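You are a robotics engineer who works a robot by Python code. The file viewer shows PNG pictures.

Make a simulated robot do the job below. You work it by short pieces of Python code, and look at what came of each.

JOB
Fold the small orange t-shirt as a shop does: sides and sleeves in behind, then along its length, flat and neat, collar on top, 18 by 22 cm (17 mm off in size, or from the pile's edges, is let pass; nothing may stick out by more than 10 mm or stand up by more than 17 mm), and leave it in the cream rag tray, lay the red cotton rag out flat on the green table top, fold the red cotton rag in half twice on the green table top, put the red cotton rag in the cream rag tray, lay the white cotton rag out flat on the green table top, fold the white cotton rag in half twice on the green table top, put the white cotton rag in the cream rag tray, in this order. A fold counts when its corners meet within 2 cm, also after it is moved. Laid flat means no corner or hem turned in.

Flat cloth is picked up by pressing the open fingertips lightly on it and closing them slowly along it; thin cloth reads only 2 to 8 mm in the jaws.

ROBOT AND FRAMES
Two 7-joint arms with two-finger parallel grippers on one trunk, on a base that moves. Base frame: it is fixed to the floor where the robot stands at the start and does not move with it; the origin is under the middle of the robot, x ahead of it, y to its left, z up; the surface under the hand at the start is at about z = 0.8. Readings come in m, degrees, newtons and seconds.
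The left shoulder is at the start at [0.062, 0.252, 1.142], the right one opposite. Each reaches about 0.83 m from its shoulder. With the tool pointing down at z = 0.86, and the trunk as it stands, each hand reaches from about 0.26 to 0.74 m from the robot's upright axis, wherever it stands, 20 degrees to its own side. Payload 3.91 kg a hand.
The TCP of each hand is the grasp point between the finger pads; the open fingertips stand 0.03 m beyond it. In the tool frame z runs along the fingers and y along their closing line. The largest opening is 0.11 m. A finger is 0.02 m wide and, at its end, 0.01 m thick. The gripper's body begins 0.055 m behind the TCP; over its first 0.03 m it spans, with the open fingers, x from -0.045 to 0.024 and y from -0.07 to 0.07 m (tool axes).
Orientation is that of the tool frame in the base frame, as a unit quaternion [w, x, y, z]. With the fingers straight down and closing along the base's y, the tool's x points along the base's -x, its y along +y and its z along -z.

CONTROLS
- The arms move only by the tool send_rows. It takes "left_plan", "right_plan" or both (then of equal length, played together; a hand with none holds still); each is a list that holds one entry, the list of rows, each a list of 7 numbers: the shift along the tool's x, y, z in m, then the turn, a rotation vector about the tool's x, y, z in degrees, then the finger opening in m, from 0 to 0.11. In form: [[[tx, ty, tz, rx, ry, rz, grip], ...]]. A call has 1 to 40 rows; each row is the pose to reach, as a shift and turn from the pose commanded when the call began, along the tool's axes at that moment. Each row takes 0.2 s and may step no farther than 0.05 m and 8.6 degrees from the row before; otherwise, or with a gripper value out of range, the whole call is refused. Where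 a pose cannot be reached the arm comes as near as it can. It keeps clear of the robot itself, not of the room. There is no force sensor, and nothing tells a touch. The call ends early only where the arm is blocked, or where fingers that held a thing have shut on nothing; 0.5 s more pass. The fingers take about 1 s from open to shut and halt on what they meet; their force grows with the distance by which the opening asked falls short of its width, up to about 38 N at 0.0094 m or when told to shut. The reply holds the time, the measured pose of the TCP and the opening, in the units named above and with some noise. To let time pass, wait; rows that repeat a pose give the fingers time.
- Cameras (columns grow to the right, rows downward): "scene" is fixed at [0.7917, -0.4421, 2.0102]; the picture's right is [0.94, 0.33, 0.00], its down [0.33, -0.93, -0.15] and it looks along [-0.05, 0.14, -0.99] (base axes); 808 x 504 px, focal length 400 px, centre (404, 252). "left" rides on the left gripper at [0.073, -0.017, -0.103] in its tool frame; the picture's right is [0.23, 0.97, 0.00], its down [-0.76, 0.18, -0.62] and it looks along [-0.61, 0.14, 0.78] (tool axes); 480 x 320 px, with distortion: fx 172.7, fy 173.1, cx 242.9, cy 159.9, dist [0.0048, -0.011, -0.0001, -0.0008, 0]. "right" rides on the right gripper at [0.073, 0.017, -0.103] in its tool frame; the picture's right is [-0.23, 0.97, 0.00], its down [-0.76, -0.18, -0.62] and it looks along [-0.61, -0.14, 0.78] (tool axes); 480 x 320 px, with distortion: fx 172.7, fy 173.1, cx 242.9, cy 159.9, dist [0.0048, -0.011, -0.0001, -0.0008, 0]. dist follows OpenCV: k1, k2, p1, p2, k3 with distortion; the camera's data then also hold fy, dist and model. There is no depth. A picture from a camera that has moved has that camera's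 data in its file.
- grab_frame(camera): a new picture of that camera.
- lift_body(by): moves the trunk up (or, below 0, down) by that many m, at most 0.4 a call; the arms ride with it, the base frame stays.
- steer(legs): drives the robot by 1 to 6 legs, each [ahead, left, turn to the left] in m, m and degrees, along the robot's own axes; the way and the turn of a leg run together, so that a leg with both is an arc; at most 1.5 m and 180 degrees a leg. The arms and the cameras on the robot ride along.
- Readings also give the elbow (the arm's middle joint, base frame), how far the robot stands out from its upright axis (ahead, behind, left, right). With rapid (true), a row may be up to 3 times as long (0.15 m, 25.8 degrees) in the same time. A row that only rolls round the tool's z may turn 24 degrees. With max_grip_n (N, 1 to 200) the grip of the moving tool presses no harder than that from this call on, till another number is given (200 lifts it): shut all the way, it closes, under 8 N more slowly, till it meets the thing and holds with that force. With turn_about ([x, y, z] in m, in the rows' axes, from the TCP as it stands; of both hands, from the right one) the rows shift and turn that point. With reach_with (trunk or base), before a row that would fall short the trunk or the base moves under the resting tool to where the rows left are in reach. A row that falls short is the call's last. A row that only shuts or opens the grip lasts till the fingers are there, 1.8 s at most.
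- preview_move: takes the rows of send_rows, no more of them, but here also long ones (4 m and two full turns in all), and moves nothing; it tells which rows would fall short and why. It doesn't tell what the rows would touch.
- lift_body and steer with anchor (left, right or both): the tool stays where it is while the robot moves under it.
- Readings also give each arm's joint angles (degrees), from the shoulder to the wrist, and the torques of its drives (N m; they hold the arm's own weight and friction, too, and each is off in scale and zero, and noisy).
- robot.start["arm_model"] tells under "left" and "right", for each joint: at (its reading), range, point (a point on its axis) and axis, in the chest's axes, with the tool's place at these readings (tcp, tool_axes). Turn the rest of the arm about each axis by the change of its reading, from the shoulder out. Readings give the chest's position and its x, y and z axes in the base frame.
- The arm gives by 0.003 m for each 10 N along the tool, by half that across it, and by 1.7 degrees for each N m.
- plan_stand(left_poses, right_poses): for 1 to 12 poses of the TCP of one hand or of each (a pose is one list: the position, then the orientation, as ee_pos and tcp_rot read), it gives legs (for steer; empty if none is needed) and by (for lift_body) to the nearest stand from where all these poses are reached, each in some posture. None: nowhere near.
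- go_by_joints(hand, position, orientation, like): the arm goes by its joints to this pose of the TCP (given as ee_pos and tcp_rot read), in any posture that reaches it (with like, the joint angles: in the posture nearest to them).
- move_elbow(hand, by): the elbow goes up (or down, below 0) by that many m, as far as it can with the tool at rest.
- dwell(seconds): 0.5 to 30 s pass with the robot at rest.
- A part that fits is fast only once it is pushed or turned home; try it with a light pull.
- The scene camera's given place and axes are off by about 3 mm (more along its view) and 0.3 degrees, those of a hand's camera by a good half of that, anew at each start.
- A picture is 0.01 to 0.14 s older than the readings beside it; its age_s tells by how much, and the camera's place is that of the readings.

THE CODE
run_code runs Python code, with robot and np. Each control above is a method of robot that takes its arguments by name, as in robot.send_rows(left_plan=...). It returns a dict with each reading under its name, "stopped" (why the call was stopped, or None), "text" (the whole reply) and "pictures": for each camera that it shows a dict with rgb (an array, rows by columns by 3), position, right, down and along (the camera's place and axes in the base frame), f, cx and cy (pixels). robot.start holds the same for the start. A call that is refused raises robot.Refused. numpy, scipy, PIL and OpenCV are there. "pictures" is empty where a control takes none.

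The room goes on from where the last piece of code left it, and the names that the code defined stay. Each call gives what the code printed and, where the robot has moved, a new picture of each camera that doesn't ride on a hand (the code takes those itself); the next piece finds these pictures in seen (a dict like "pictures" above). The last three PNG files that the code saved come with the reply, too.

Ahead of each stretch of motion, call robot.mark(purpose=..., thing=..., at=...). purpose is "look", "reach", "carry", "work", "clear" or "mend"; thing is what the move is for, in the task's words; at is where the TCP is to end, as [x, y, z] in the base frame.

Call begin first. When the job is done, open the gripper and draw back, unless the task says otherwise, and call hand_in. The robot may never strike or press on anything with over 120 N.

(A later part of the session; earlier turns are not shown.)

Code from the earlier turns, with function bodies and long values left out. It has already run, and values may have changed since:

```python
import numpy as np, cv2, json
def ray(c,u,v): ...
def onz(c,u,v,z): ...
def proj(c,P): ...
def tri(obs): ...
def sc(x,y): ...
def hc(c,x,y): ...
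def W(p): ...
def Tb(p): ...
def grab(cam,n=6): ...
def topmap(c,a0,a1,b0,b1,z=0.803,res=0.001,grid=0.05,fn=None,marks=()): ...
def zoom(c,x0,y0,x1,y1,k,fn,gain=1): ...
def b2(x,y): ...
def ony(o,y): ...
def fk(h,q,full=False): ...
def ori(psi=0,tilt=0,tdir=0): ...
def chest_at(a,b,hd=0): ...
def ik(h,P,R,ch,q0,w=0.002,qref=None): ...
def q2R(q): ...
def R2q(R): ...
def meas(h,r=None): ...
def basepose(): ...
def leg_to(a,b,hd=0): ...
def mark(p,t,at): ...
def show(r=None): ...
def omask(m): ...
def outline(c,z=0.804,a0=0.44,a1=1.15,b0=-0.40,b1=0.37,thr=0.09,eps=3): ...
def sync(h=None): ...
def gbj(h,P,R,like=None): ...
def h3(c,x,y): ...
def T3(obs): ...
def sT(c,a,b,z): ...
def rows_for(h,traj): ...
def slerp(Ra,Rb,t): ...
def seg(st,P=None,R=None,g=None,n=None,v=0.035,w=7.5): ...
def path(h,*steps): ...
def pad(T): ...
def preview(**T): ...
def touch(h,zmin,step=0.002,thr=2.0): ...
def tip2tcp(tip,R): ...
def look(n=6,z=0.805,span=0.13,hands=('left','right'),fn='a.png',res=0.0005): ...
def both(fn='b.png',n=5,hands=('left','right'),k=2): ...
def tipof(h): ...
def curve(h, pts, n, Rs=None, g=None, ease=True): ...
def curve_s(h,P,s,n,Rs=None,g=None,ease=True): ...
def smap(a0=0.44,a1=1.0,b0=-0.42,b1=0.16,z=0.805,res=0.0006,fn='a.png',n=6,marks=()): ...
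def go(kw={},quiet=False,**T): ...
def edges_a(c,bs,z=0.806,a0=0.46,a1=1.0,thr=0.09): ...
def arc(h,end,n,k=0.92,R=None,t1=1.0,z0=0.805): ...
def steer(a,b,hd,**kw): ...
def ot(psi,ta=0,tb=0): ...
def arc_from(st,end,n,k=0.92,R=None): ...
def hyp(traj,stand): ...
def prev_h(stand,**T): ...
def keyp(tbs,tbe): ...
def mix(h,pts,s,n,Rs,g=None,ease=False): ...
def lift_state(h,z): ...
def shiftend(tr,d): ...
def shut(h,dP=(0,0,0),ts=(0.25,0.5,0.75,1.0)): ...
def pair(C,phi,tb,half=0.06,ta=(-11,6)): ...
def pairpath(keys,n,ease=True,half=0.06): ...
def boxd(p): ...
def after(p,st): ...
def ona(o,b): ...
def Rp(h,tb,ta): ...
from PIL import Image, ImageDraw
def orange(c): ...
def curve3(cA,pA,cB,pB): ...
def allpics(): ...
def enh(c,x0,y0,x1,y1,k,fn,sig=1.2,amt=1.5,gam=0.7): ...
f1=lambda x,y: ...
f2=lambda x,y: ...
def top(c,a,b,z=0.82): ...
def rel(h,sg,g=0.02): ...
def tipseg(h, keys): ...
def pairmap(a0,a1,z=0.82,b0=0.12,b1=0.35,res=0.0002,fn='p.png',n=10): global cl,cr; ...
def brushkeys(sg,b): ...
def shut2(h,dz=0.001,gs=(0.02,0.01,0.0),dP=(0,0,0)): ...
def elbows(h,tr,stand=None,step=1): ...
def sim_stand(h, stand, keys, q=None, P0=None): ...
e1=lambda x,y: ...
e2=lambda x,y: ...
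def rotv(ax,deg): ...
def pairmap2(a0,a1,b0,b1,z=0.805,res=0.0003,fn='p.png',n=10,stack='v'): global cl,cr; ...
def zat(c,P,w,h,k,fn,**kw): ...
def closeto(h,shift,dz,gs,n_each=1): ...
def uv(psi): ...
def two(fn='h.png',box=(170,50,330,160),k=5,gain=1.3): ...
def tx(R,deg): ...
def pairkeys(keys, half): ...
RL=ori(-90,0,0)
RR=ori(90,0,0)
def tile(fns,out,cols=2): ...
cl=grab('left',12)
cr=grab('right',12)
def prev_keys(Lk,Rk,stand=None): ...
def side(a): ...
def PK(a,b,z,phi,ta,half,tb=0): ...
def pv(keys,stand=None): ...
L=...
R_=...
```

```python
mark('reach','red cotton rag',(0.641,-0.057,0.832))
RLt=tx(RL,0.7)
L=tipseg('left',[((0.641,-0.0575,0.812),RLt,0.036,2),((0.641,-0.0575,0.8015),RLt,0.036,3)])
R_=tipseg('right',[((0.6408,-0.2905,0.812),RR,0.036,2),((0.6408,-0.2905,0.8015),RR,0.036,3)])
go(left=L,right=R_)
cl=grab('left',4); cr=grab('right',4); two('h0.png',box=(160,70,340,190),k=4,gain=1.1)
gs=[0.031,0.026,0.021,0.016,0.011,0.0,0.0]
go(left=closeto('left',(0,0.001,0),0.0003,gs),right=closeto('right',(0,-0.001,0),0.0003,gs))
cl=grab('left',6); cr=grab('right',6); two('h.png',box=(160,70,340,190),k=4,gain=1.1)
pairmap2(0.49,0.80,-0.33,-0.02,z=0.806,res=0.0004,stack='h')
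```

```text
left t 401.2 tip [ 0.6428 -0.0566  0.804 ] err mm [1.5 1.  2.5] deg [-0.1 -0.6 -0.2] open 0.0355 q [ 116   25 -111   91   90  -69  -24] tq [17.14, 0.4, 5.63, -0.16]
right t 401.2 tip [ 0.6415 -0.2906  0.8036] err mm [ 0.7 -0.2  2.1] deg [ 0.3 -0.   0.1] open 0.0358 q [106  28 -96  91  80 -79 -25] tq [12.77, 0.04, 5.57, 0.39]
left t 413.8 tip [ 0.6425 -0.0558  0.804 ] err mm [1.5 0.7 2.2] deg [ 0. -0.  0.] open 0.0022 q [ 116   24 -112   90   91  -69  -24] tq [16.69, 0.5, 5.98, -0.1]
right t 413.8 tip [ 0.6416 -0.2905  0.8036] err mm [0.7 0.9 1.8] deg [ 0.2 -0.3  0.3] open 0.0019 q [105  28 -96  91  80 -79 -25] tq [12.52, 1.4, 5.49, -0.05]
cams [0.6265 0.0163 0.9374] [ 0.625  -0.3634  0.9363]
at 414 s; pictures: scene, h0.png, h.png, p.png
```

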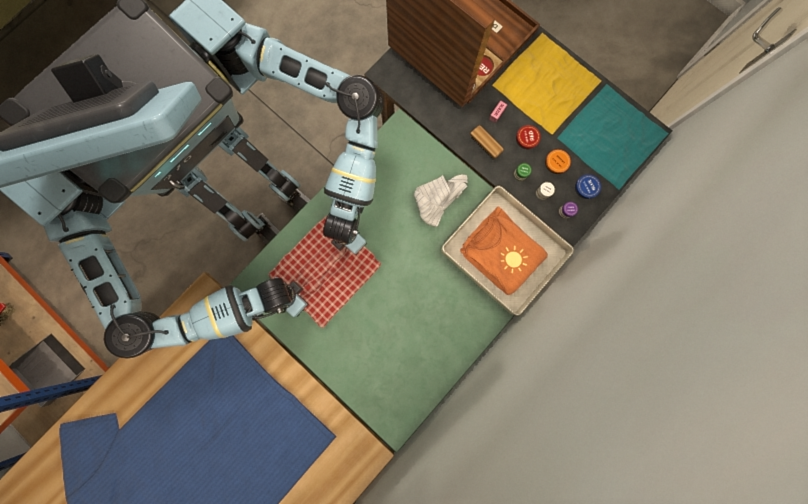

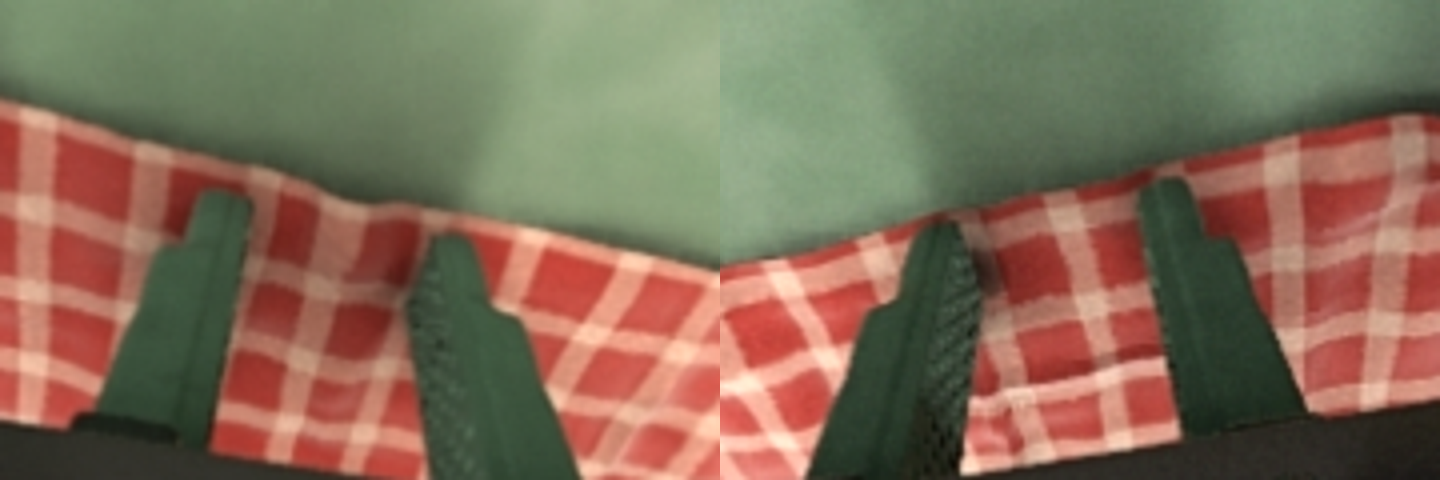

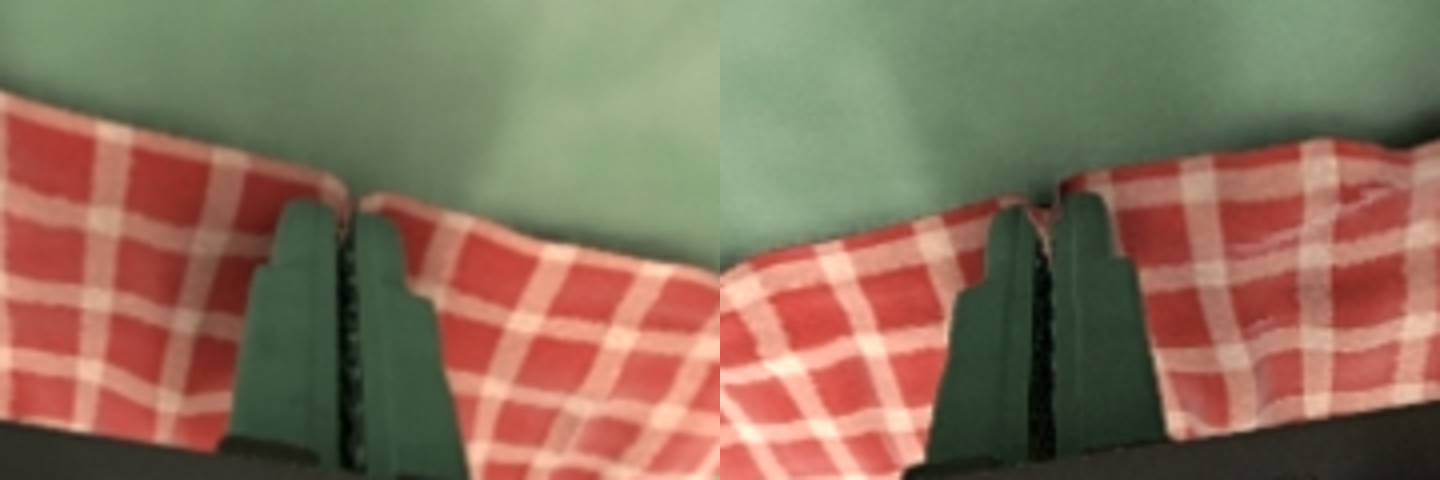

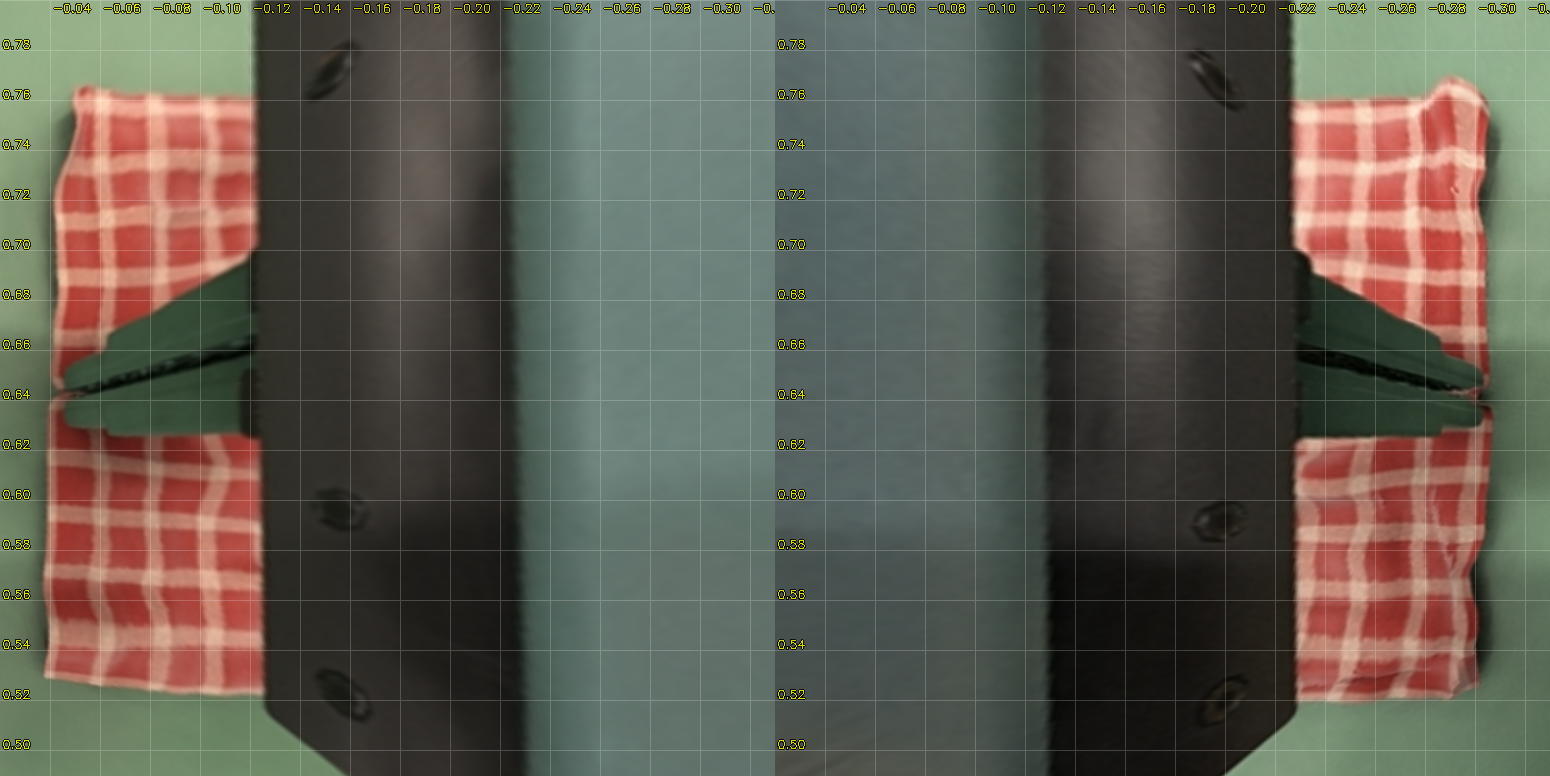

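```python
def pairk(keys,g=0.0):
    # keys: (a,b,z,phi,ta,half,tb,n[,g])
    Lk=[];Rk=[]
    for k in keys:
        l,r=PK(*k[:7]); gg=k[8] if len(k)>8 else g
        Lk.append((l[0],l[1],gg,k[7])); Rk.append((r[0],r[1],gg,k[7]))
    return tipseg('left',Lk),tipseg('right',Rk)
mark('work','red cotton rag',(0.745,-0.057,0.97))
hb=-0.174; hf=0.1178
L,R_=pairk([(0.643,hb,0.815,0,0,hf,0,1),(0.655,hb,0.86,0,2,hf,0,2),(0.69,hb,0.915,0,6,hf,0,3),(0.725,hb,0.94,0,9,hf,0,2),(0.745,hb,0.945,0,10,hf,0,2)])
go(left=L,right=R_)
cs=both('b.png',5); cl,cr=cs['left'],cs['right']
c=smap(0.5,0.95,-0.42,0.08,z=0.85,res=0.0006)
```

```text
left t 416.1 tip [ 0.7467 -0.0549  0.9442] err mm [ 1.7  1.3 -0.7] deg [0.  0.1 0. ] open 0.0022 q [ 127   21 -106   76   95  -76  -35] tq [21.25, 0.96, 7.63, -1.37]
right t 416.1 tip [ 0.746  -0.2916  0.9445] err mm [ 1.   0.3 -0.5] deg [-0.1  0.  -0. ] open 0.0019 q [117  22 -90  77  83 -85 -36] tq [16.36, 0.62, 7.46, -0.4]
at 417 s; pictures: scene, b.png, a.png
```

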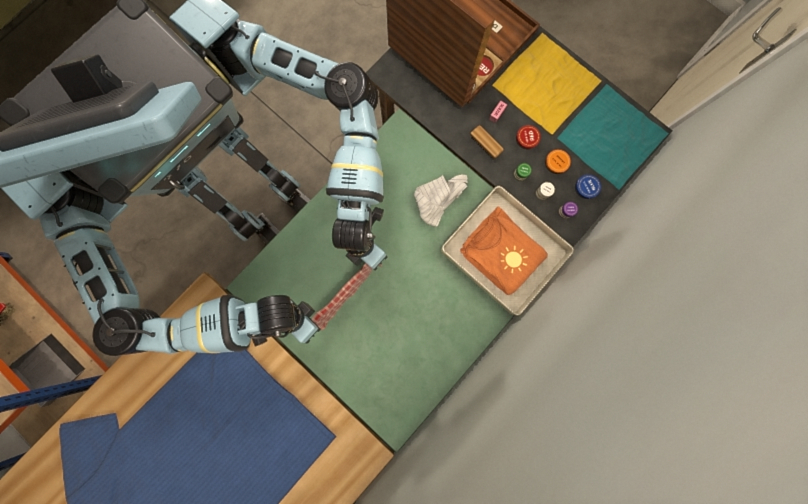

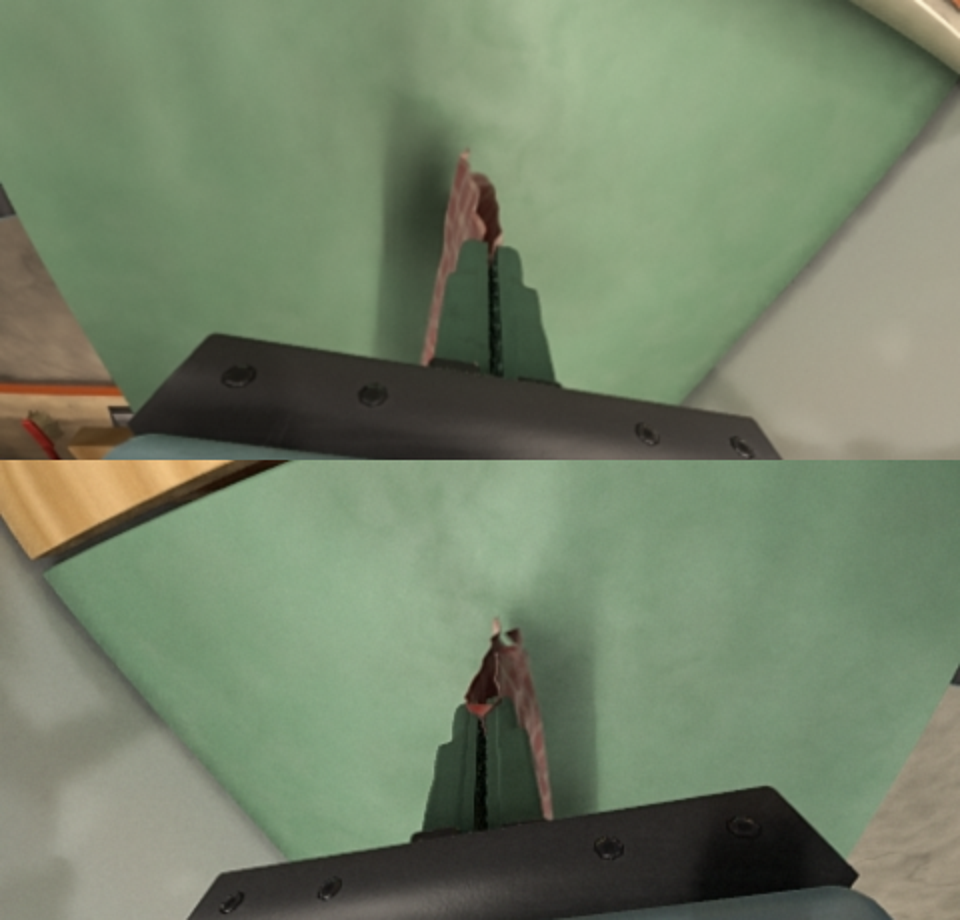

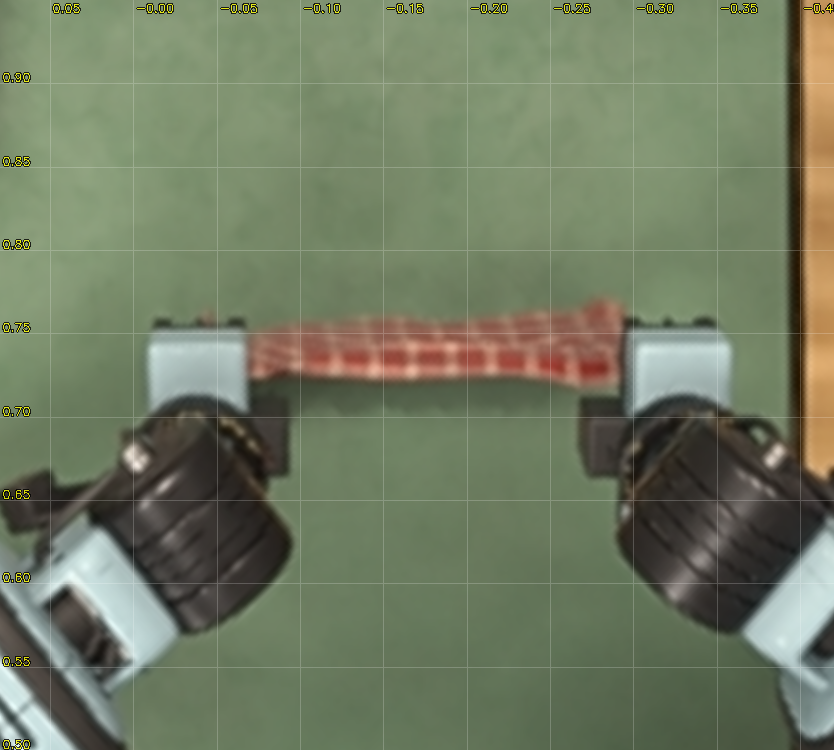

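```python
mark('work','red cotton rag',(0.58,-0.057,0.838))
L,R_=pairk([(0.735,hb,0.927,0,12,hf,0,1),(0.70,hb,0.905,0,16,hf,0,2),(0.655,hb,0.868,0,21,hf,0,3),(0.615,hb,0.832,0,26,hf,0,3),(0.592,hb,0.812,0,28,hf,0,3)])
go(left=L,right=R_)
pairmap2(0.55,0.77,-0.33,-0.02,z=0.808,res=0.0004,stack='h')
c=smap(0.5,0.85,-0.40,0.05,z=0.807,res=0.0005)
```

```text
left t 419.6 tip [ 0.5927 -0.0547  0.812 ] err mm [0.8 1.4 0. ] deg [ 0.2  0.2 -0.1] open 0.0022 q [ 118   29 -120  122   46  -71   17] tq [16.8, 0.62, 6.66, 1.09]
right t 419.6 tip [ 0.5929 -0.292   0.8113] err mm [ 0.8 -0.1 -0.7] deg [-0.1 -0.1  0.1] open 0.0019 q [ 105   35 -105  123   42  -79    7] tq [12.0, 1.03, 6.92, 1.12]
cams [0.5148 0.0173 0.9217] [ 0.5163 -0.3642  0.9207]
at 420 s; pictures: scene, p.png, a.png
```

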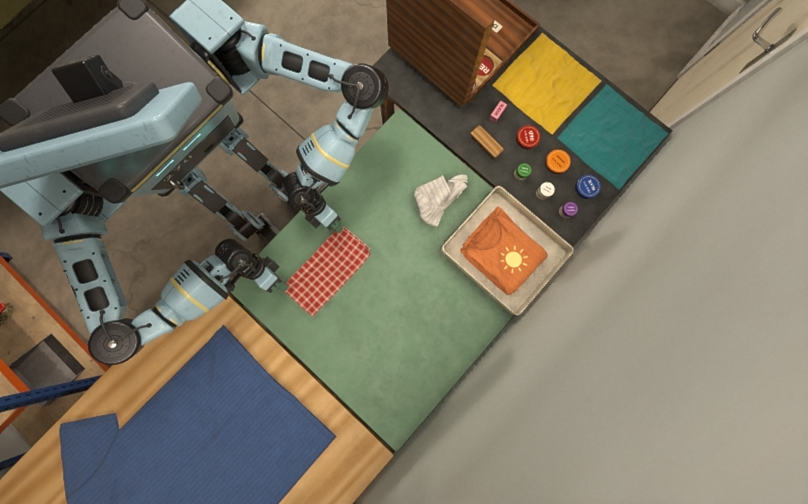

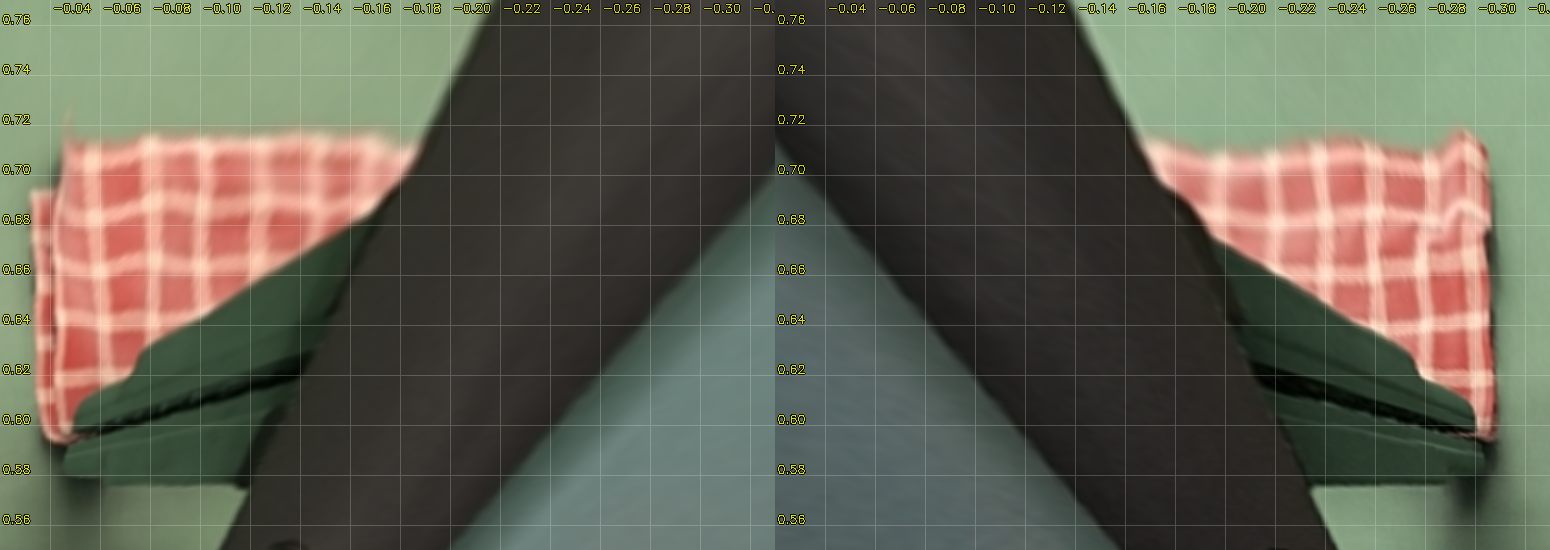

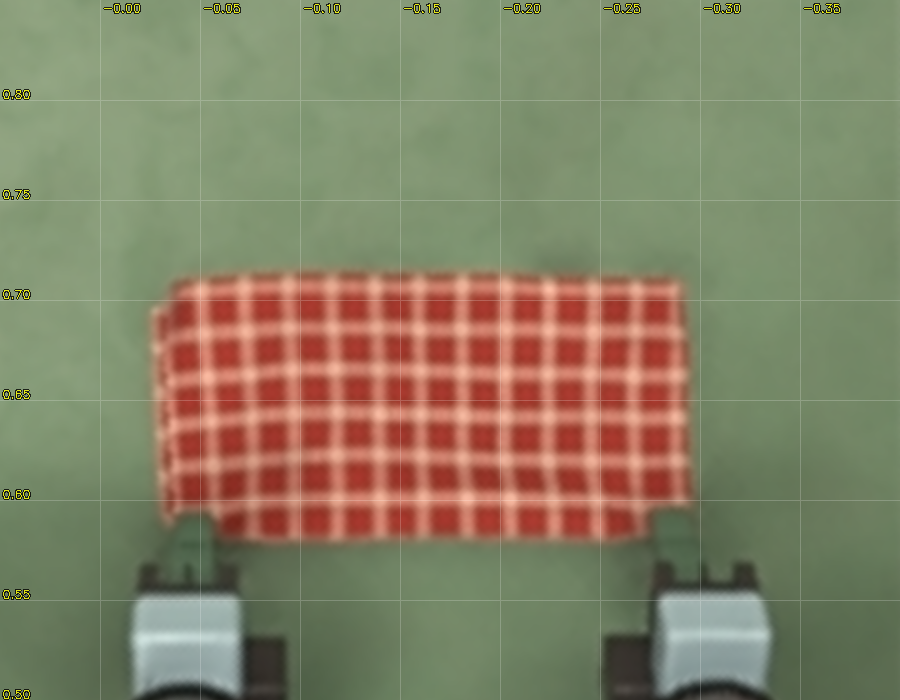

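```python
cl=grab('left',12); cr=grab('right',12)
fl=zat(cl,(0.675,-0.045,0.808),90,60,9,'l2.png'); fr=zat(cr,(0.675,-0.30,0.808),90,60,9,'r2.png'); tile(['l2.png','r2.png'],'h.png')
c=grab('scene',16)
topmap(c,0.66,0.73,-0.07,-0.01,0.807,0.0001,0.01,'l2.png'); topmap(c,0.66,0.73,-0.32,-0.26,0.807,0.0001,0.01,'r2.png'); tile(['l2.png','r2.png'],'a.png')
for ta in(-10,-20,-28):
    print(ta); pv([(0.62,hb,0.93,0,10,hf),(0.53,hb,0.935,0,0,hf),(0.60,hb,0.87,0,ta/2,hf),(0.675,hb,0.81,0,ta,hf)])
```

```text
l2.png 264 87 9
r2.png 132 89 9
-10
every row is in reach
-20
every row is in reach
-28
every row is in reach
at 420 s; pictures: scene, h.png, a.png
```

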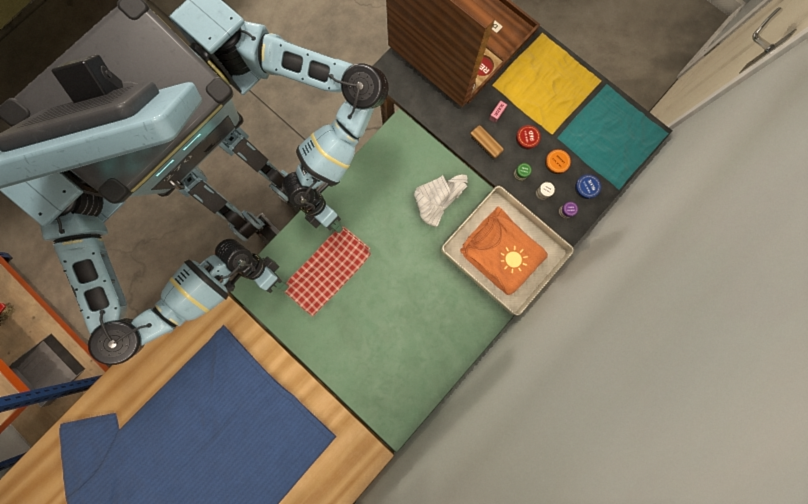

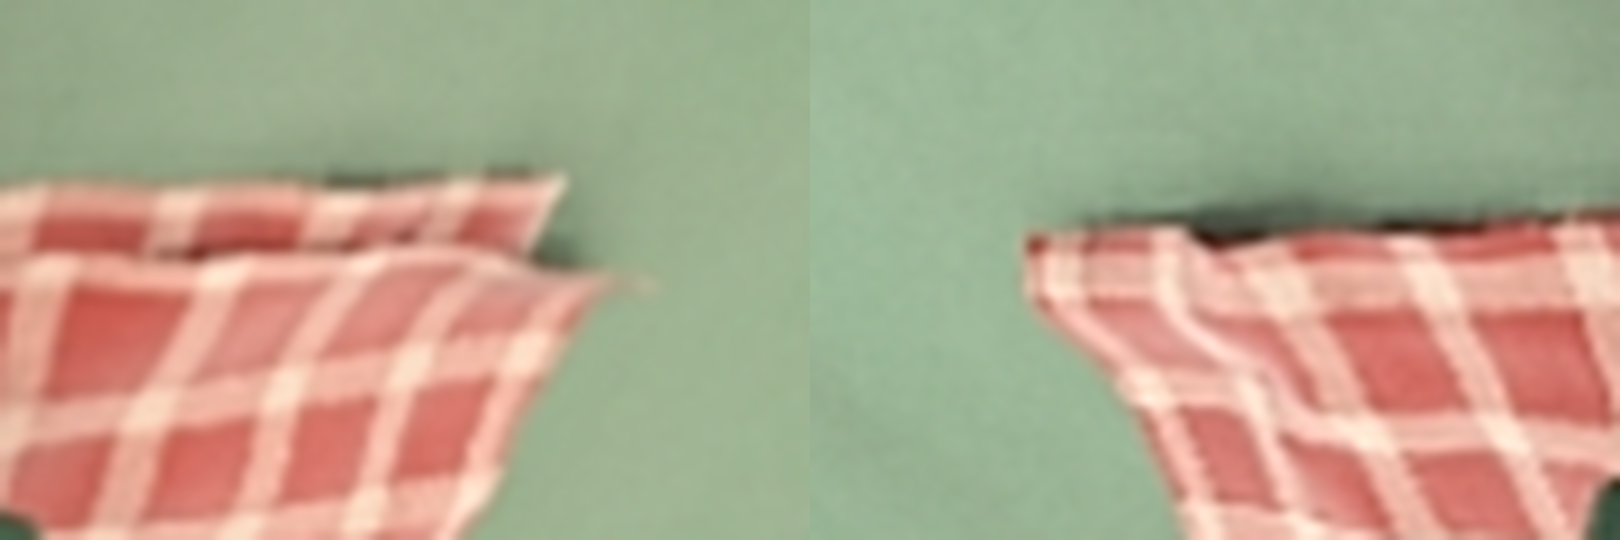

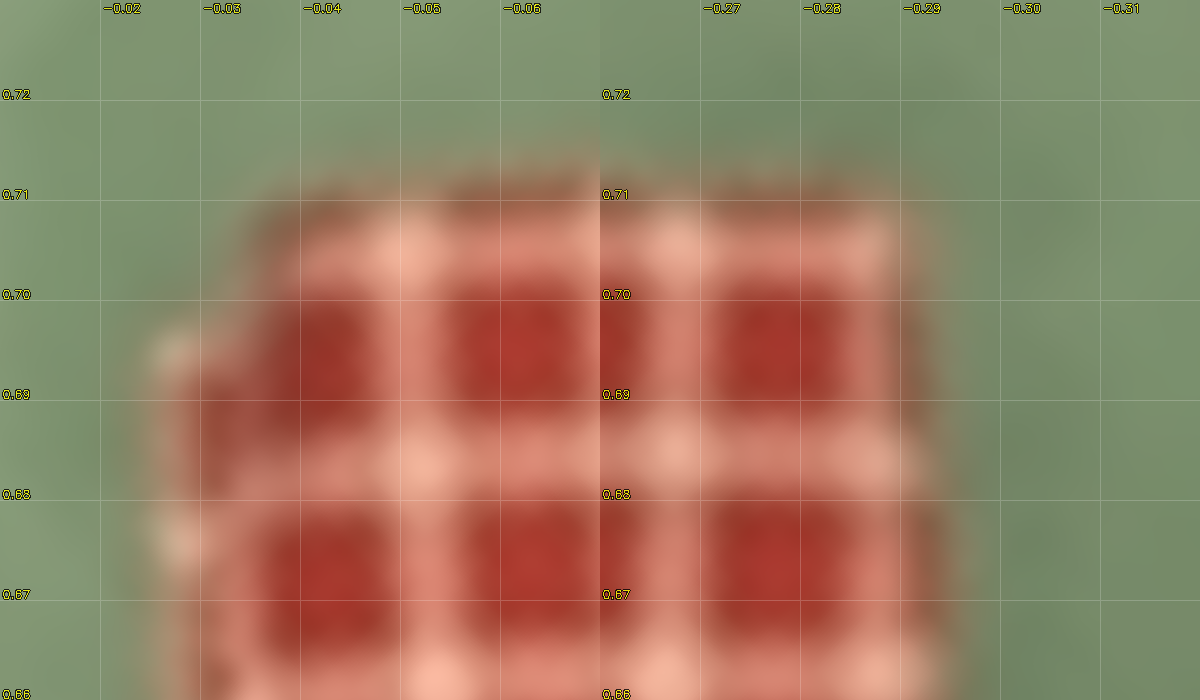

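```python
mark('mend','red cotton rag',(0.70,-0.057,0.838))
L,R_=pairk([(0.588,hb,0.835,0,24,hf,0,1),(0.57,hb,0.895,0,14,hf,0,3),(0.548,hb,0.935,0,4,hf,0,3),(0.535,hb,0.943,0,0,hf,0,2),(0.535,hb,0.941,0,-1,hf,0,2),
 (0.548,hb,0.927,0,-4,hf,0,2),(0.583,hb,0.905,0,-9,hf,0,2),(0.628,hb,0.868,0,-16,hf,0,3),(0.668,hb,0.832,0,-22,hf,0,3),(0.690,hb,0.812,0,-25,hf,0,3)])
r=preview(left=L,right=R_)
if 'every row' in r['text']:
    go(left=L,right=R_)
    cl=grab('left',12); cr=grab('right',12)
    fl=zat(cl,(0.61,-0.045,0.808),120,80,7,'l2.png'); fr=zat(cr,(0.61,-0.30,0.808),120,80,7,'r2.png'); tile(['l2.png','r2.png'],'h.png')
    pairmap2(0.53,0.75,-0.33,-0.02,z=0.808,res=0.0004,stack='h')
    c=smap(0.5,0.85,-0.40,0.05,z=0.807,res=0.0005)
```

```text
every row is in reach
left t 424.9 tip [ 0.6907 -0.0543  0.8116] err mm [ 0.6  1.9 -0.4] deg [ 0.1 -0.1 -0.1] open 0.0022 q [ 108    4 -106   36  112  -95  -60] tq [22.7, 0.2, 4.15, -0.85]
right t 424.9 tip [ 0.6902 -0.2918  0.811 ] err mm [ 0.1  0.  -1. ] deg [-0.  -0.1 -0. ] open 0.0019 q [ 104    5  -93   36   99 -100  -59] tq [17.91, 0.12, 4.18, -0.2]
l2.png 111 47 7
r2.png 254 49 7
cams [0.731  0.0175 0.9393] [ 0.7315 -0.364   0.9386]
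at 425 s; pictures: scene, h.png, p.png, a.png
```

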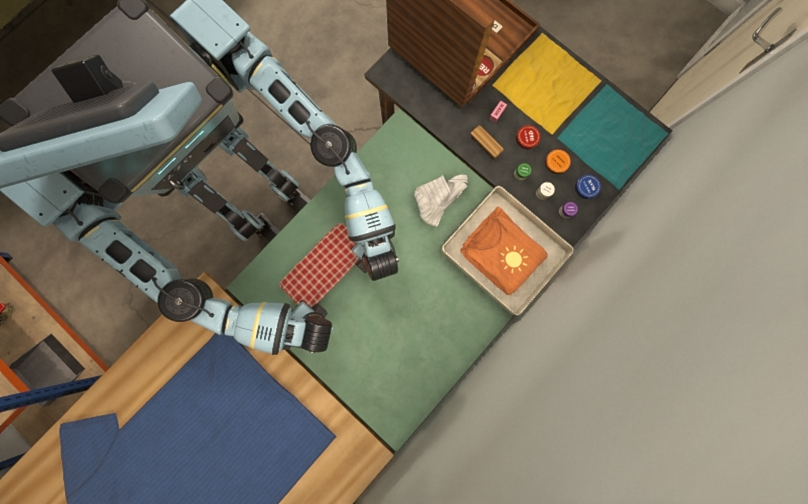

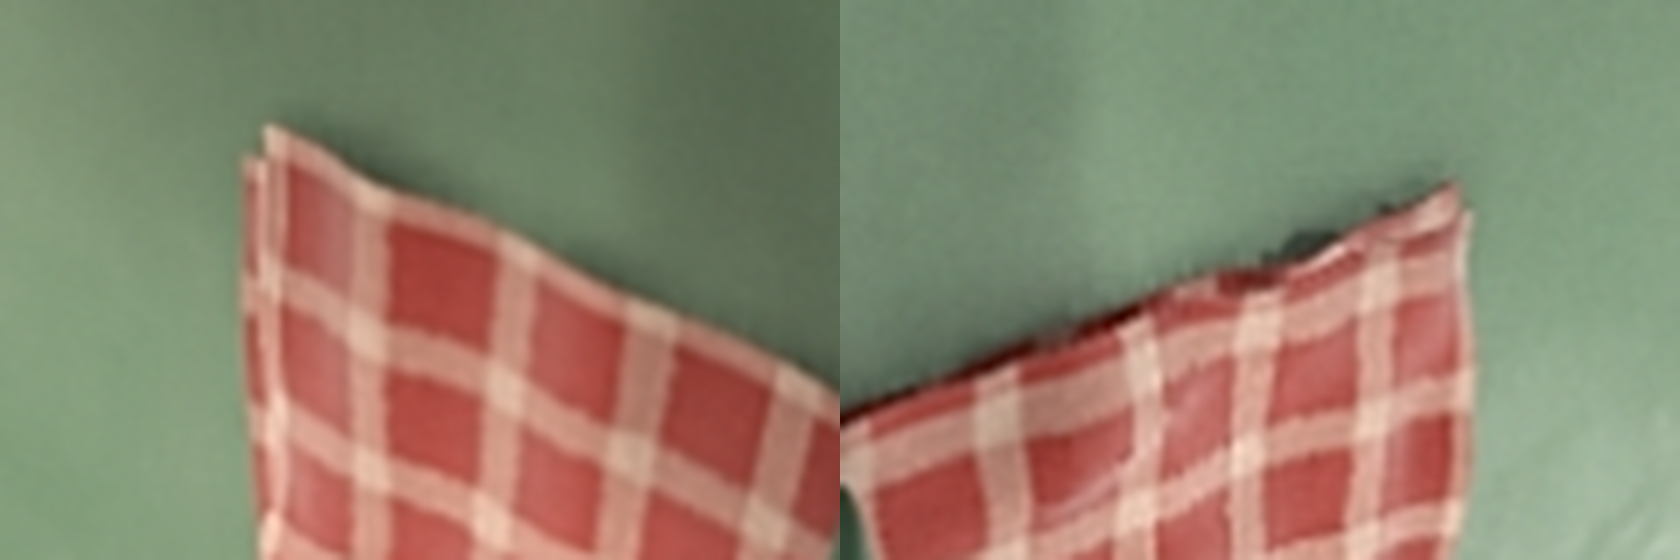

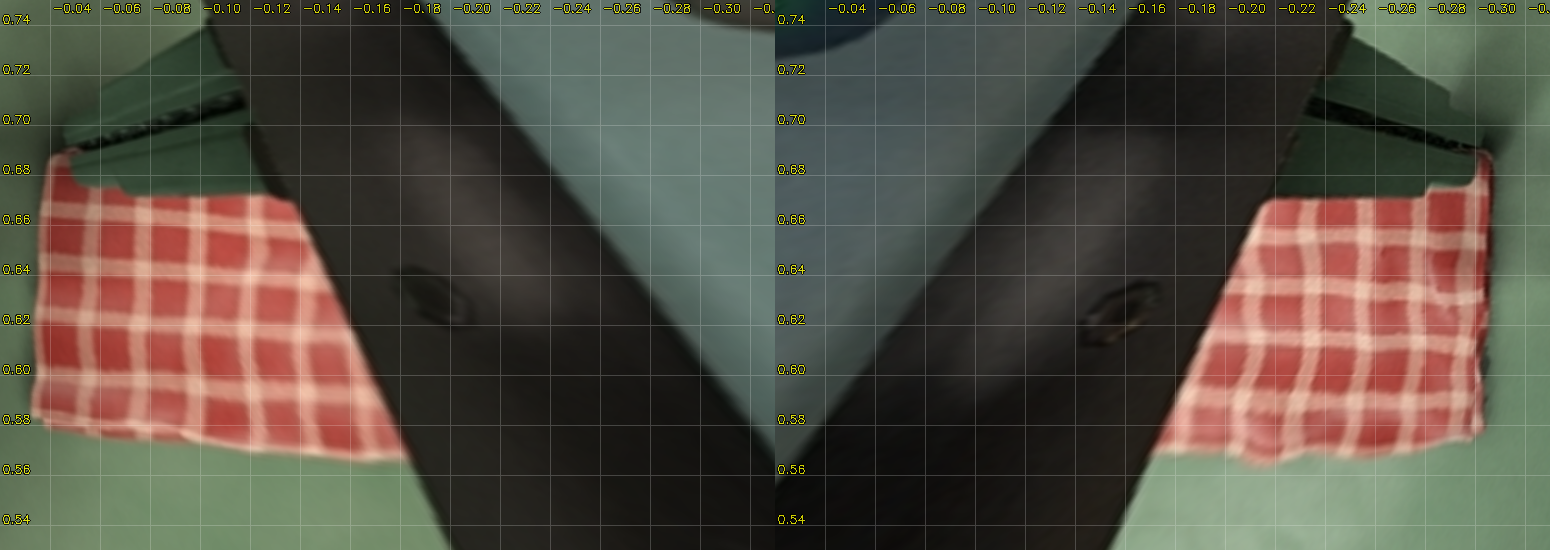

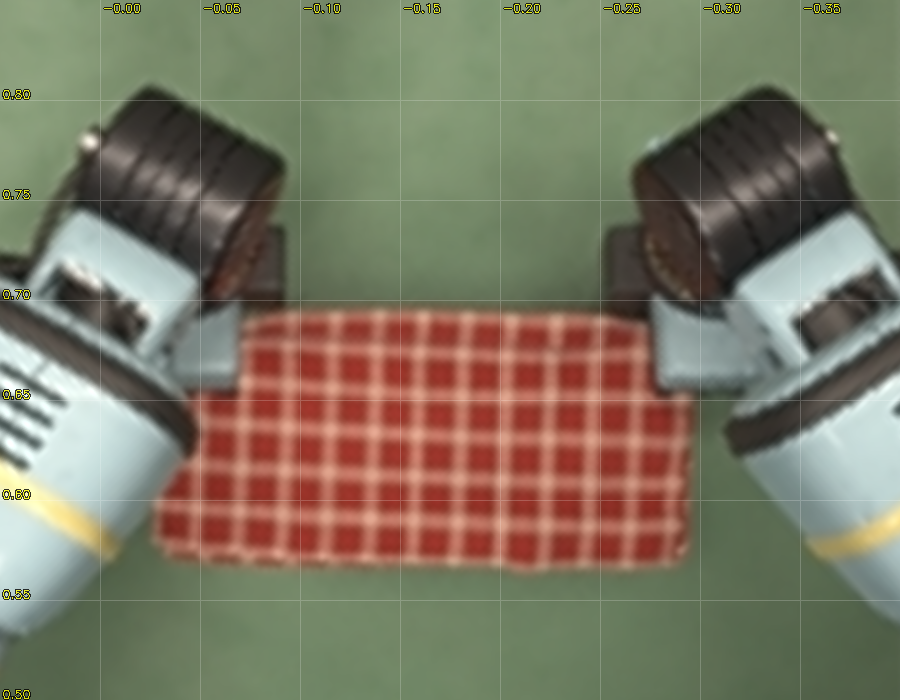

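```python
for half,tb in((0.051,0),(0.051,3),(0.051,6),(0.051,9)):
    print('--',half,tb)
    pv([(0.69,-0.174,0.87,-15,-12,0.105,0),(0.655,-0.172,0.875,-50,0,0.08,tb),(0.635,-0.170,0.85,-90,0,half,tb),(0.635,-0.170,0.803,-90,0,half,tb),(0.66,-0.170,0.94,-60,0,half,tb),(0.74,-0.170,0.94,0,10,half,tb),(0.62,-0.170,0.815,0,28,half,tb)])
```

```text
-- 0.051 0
every row is in reach
-- 0.051 3
every row is in reach
-- 0.051 6
every row is in reach
-- 0.051 9
every row is in reach
at 425 s; pictures: scene
```

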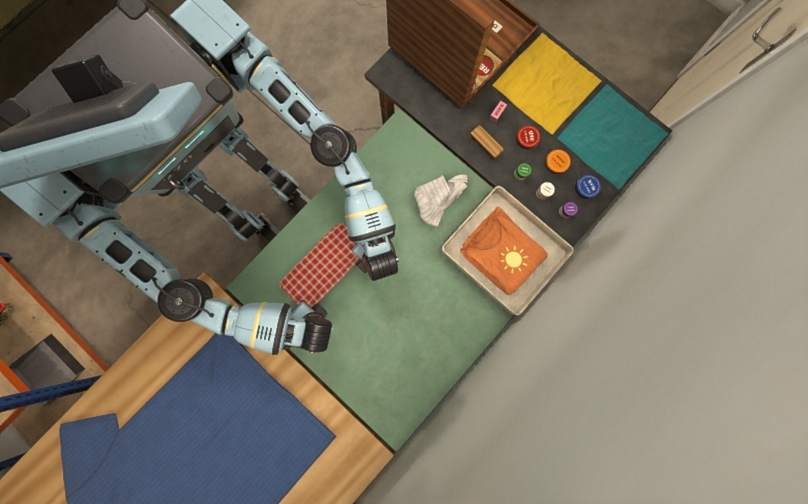

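```python
mark('clear','red cotton rag',(0.71,-0.057,0.865))
L,R_=pairk([(0.6925,hb,0.815,0,-25,hf,0,2,0.014),(0.696,hb,0.820,0,-25,hf,0,2,0.02),(0.704,hb,0.84,0,-23,hf,0,2,0.024)])
L2=L;R2=R_
go(left=L,right=R_)
mark('reach','red cotton rag',(0.689,-0.17,0.87))
L,R_=pairk([(0.69,hb,0.87,-12,-12,0.108,0,2,0.028),(0.66,-0.172,0.878,-48,0,0.082,5,6,0.034),(0.64,-0.170,0.862,-78,0,0.06,5,5,0.04),(0.636,-0.170,0.842,-90,0,0.052,5,3,0.04)])
r=preview(left=L,right=R_)
print(elbows('left',L,step=4)); print(elbows('right',R_,step=4))
if 'every row' in r['text']:
    go(left=L,right=R_); show()
    pairmap2(0.54,0.73,-0.33,-0.01,z=0.808,res=0.0003,stack='v')
    cs=both('b.png',4)
```

```text
left t 426.4 tip [ 0.7051 -0.0557  0.8394] err mm [ 1.1  0.6 -0.6] deg [-0.1 -0.1 -0.1] open 0.0242 q [ 110    4 -105   35  111  -97  -60] tq [23.45, 1.22, 4.48, -0.75]
right t 426.4 tip [ 0.705  -0.2919  0.8397] err mm [ 0.9 -0.  -0.3] deg [-0.1 -0.1  0.1] open 0.024 q [ 107    5  -92   35   98 -101  -59] tq [18.02, -0.74, 4.55, -0.44]
every row is in reach
[([0.52, 0.1, 1.12], 0, [114, 7, -105, 46, 109, -93, -59]), ([0.52, 0.11, 1.14], 0, [117, 10, -103, 58, 103, -85, -73]), ([0.52, 0.1, 1.14], 0, [117, 9, -101, 61, 101, -81, -93]), ([0.52, 0.08, 1.13], 0, [115, 4, -101, 60, 99, -82, -114]), ([0.52, 0.07, 1.12], 0, [114, 2, -102, 60, 98, -81, -124])]
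[([0.51, -0.48, 1.1], 0, [108, 15, -90, 59, 98, -96, -40]), ([0.5, -0.54, 1.1], 0, [109, 25, -88, 91, 89, -87, 6]), ([0.5, -0.53, 1.1], 0, [108, 23, -88, 104, 79, -87, 44]), ([0.51, -0.49, 1.08], 0, [105, 17, -88, 102, 75, -89, 73]), ([0.51, -0.47, 1.07], 0, [103, 14, -89, 99, 72, -89, 85])]
left t 430.1 tip [ 0.689  -0.1685  0.8411] err mm [ 1.   1.4 -0.9] deg [ 0.2 -0.1 -0.1] open 0.0384 q [ 114    2 -104   60  100  -80 -124] tq [21.58, 0.17, 6.47, -0.58]
right t 430.1 tip [ 0.5846 -0.17    0.8411] err mm [ 0.7  0.  -0.9] deg [-0.2  0.1  0. ] open 0.0391 q [109  13 -97  98  77 -82  86] tq [13.95, -0.03, 7.86, 0.31]
t 430.1 stopped None base [ 0.123 -0.169 -0.1  ] chest [ 0.168 -0.171  1.155]
  left [ 0.6916 -0.1686  0.871 ] z [-0.09  0.   -1.  ] x [ 1.   -0.   -0.09] open 0.0384 q [114.0, 2.4, -104.2, 59.6, 99.8, -79.7, -124.1] elb [0.52 0.07 1.13]
  right [ 0.5821 -0.17    0.871 ] z [ 0.09 -0.   -1.  ] x [-1.   -0.   -0.09] open 0.0391 q [109.2, 13.2, -96.9, 98.2, 77.2, -82.5, 86.4] elb [ 0.51 -0.47  1.1 ]
cams [ 0.7724 -0.1526  0.9673] [ 0.5015 -0.1522  0.9671]
at 430 s; pictures: scene, p.png, b.png
```

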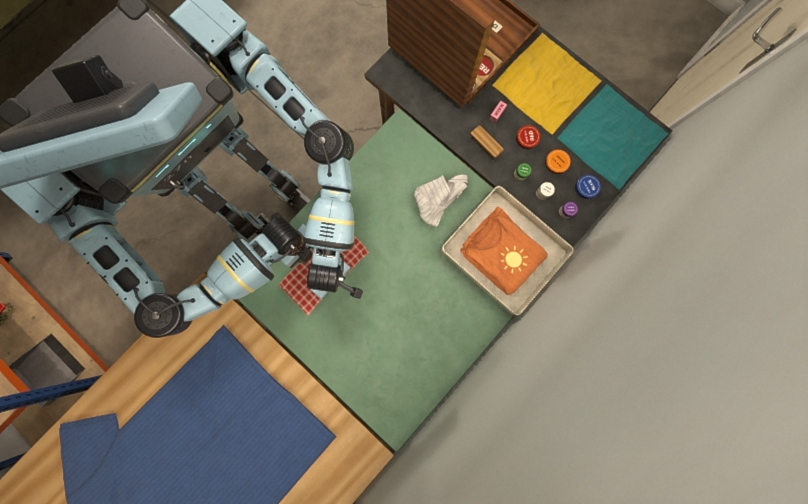

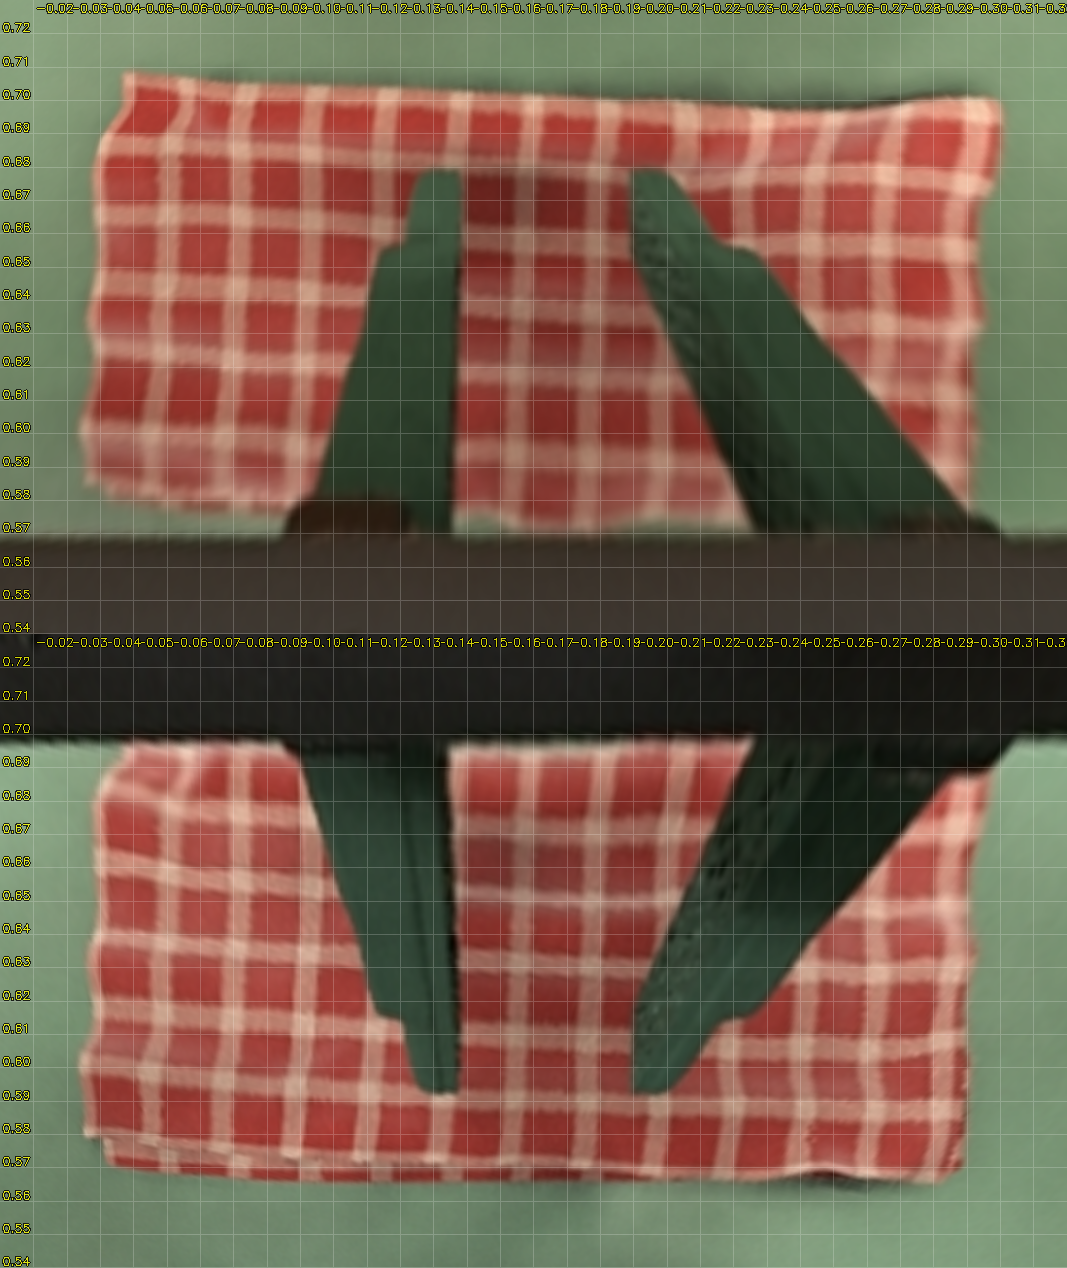

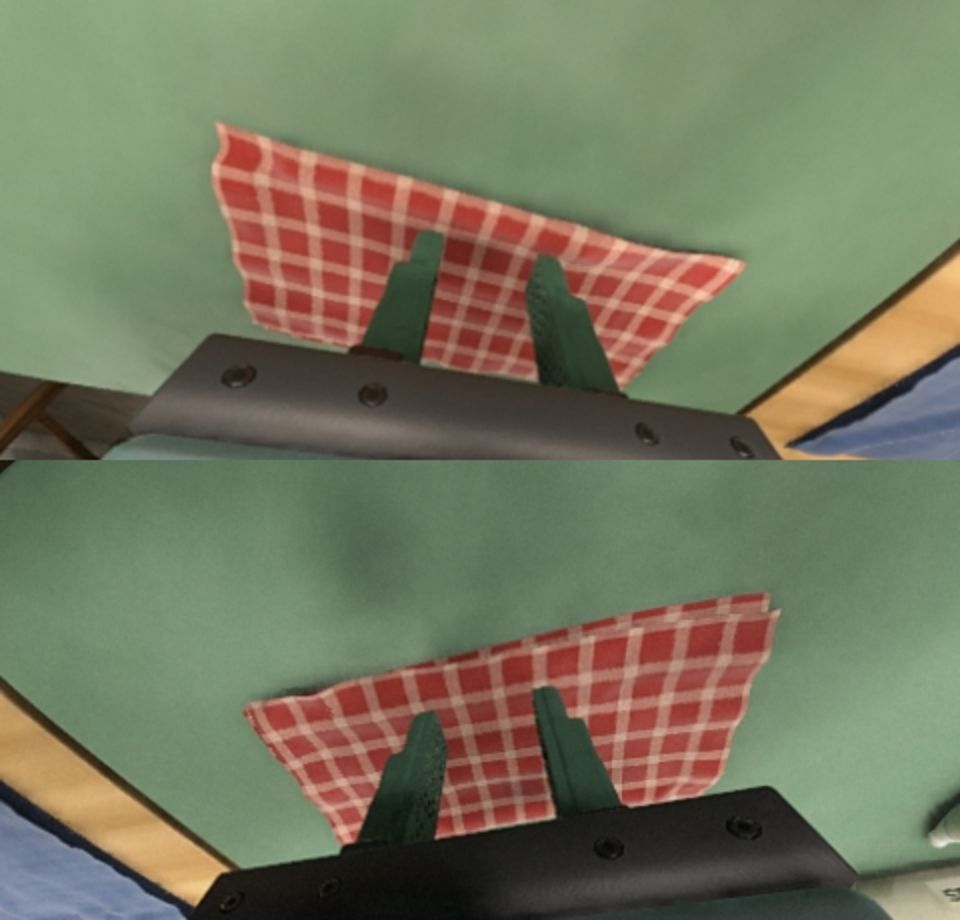

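```python
def pk2(Lp,Rp,z,phi,tb,g,n,ta=0,tl=0.7):
    l,r=PK(0,0,0,phi,ta,0,tb)
    return ((Lp[0],Lp[1],z),tx(l[1],tl),g,n),((Rp[0],Rp[1],z),r[1],g,n)
def run2(keys,**kw):
    return go(left=tipseg('left',[k[0] for k in keys]),right=tipseg('right',[k[1] for k in keys]),**kw)
mark('reach','red cotton rag',(0.689,-0.172,0.834))
Lp=(0.686,-0.172);Rp=(0.5835,-0.169)
run2([pk2(Lp,Rp,0.816,-91.5,6,0.042,2),pk2(Lp,Rp,0.8038,-91.5,6,0.042,3)])
cl=grab('left',4); cr=grab('right',4); two('h0.png',box=(160,70,340,190),k=4,gain=1.2)
```

```text
left t 431.4 tip [ 0.6873 -0.1704  0.8052] err mm [1.3 1.6 1.4] deg [-0.1 -0.1  0.1] open 0.0413 q [ 110    0 -105   55   98  -78 -127] tq [19.08, 0.6, 5.26, 0.3]
right t 431.4 tip [ 0.5841 -0.1687  0.8051] err mm [0.6 0.3 1.3] deg [ 0.  -0.1 -0. ] open 0.042 q [ 106   12 -100   97   73  -79   88] tq [12.32, -1.12, 6.28, 0.08]
at 431 s; pictures: scene, h0.png
```

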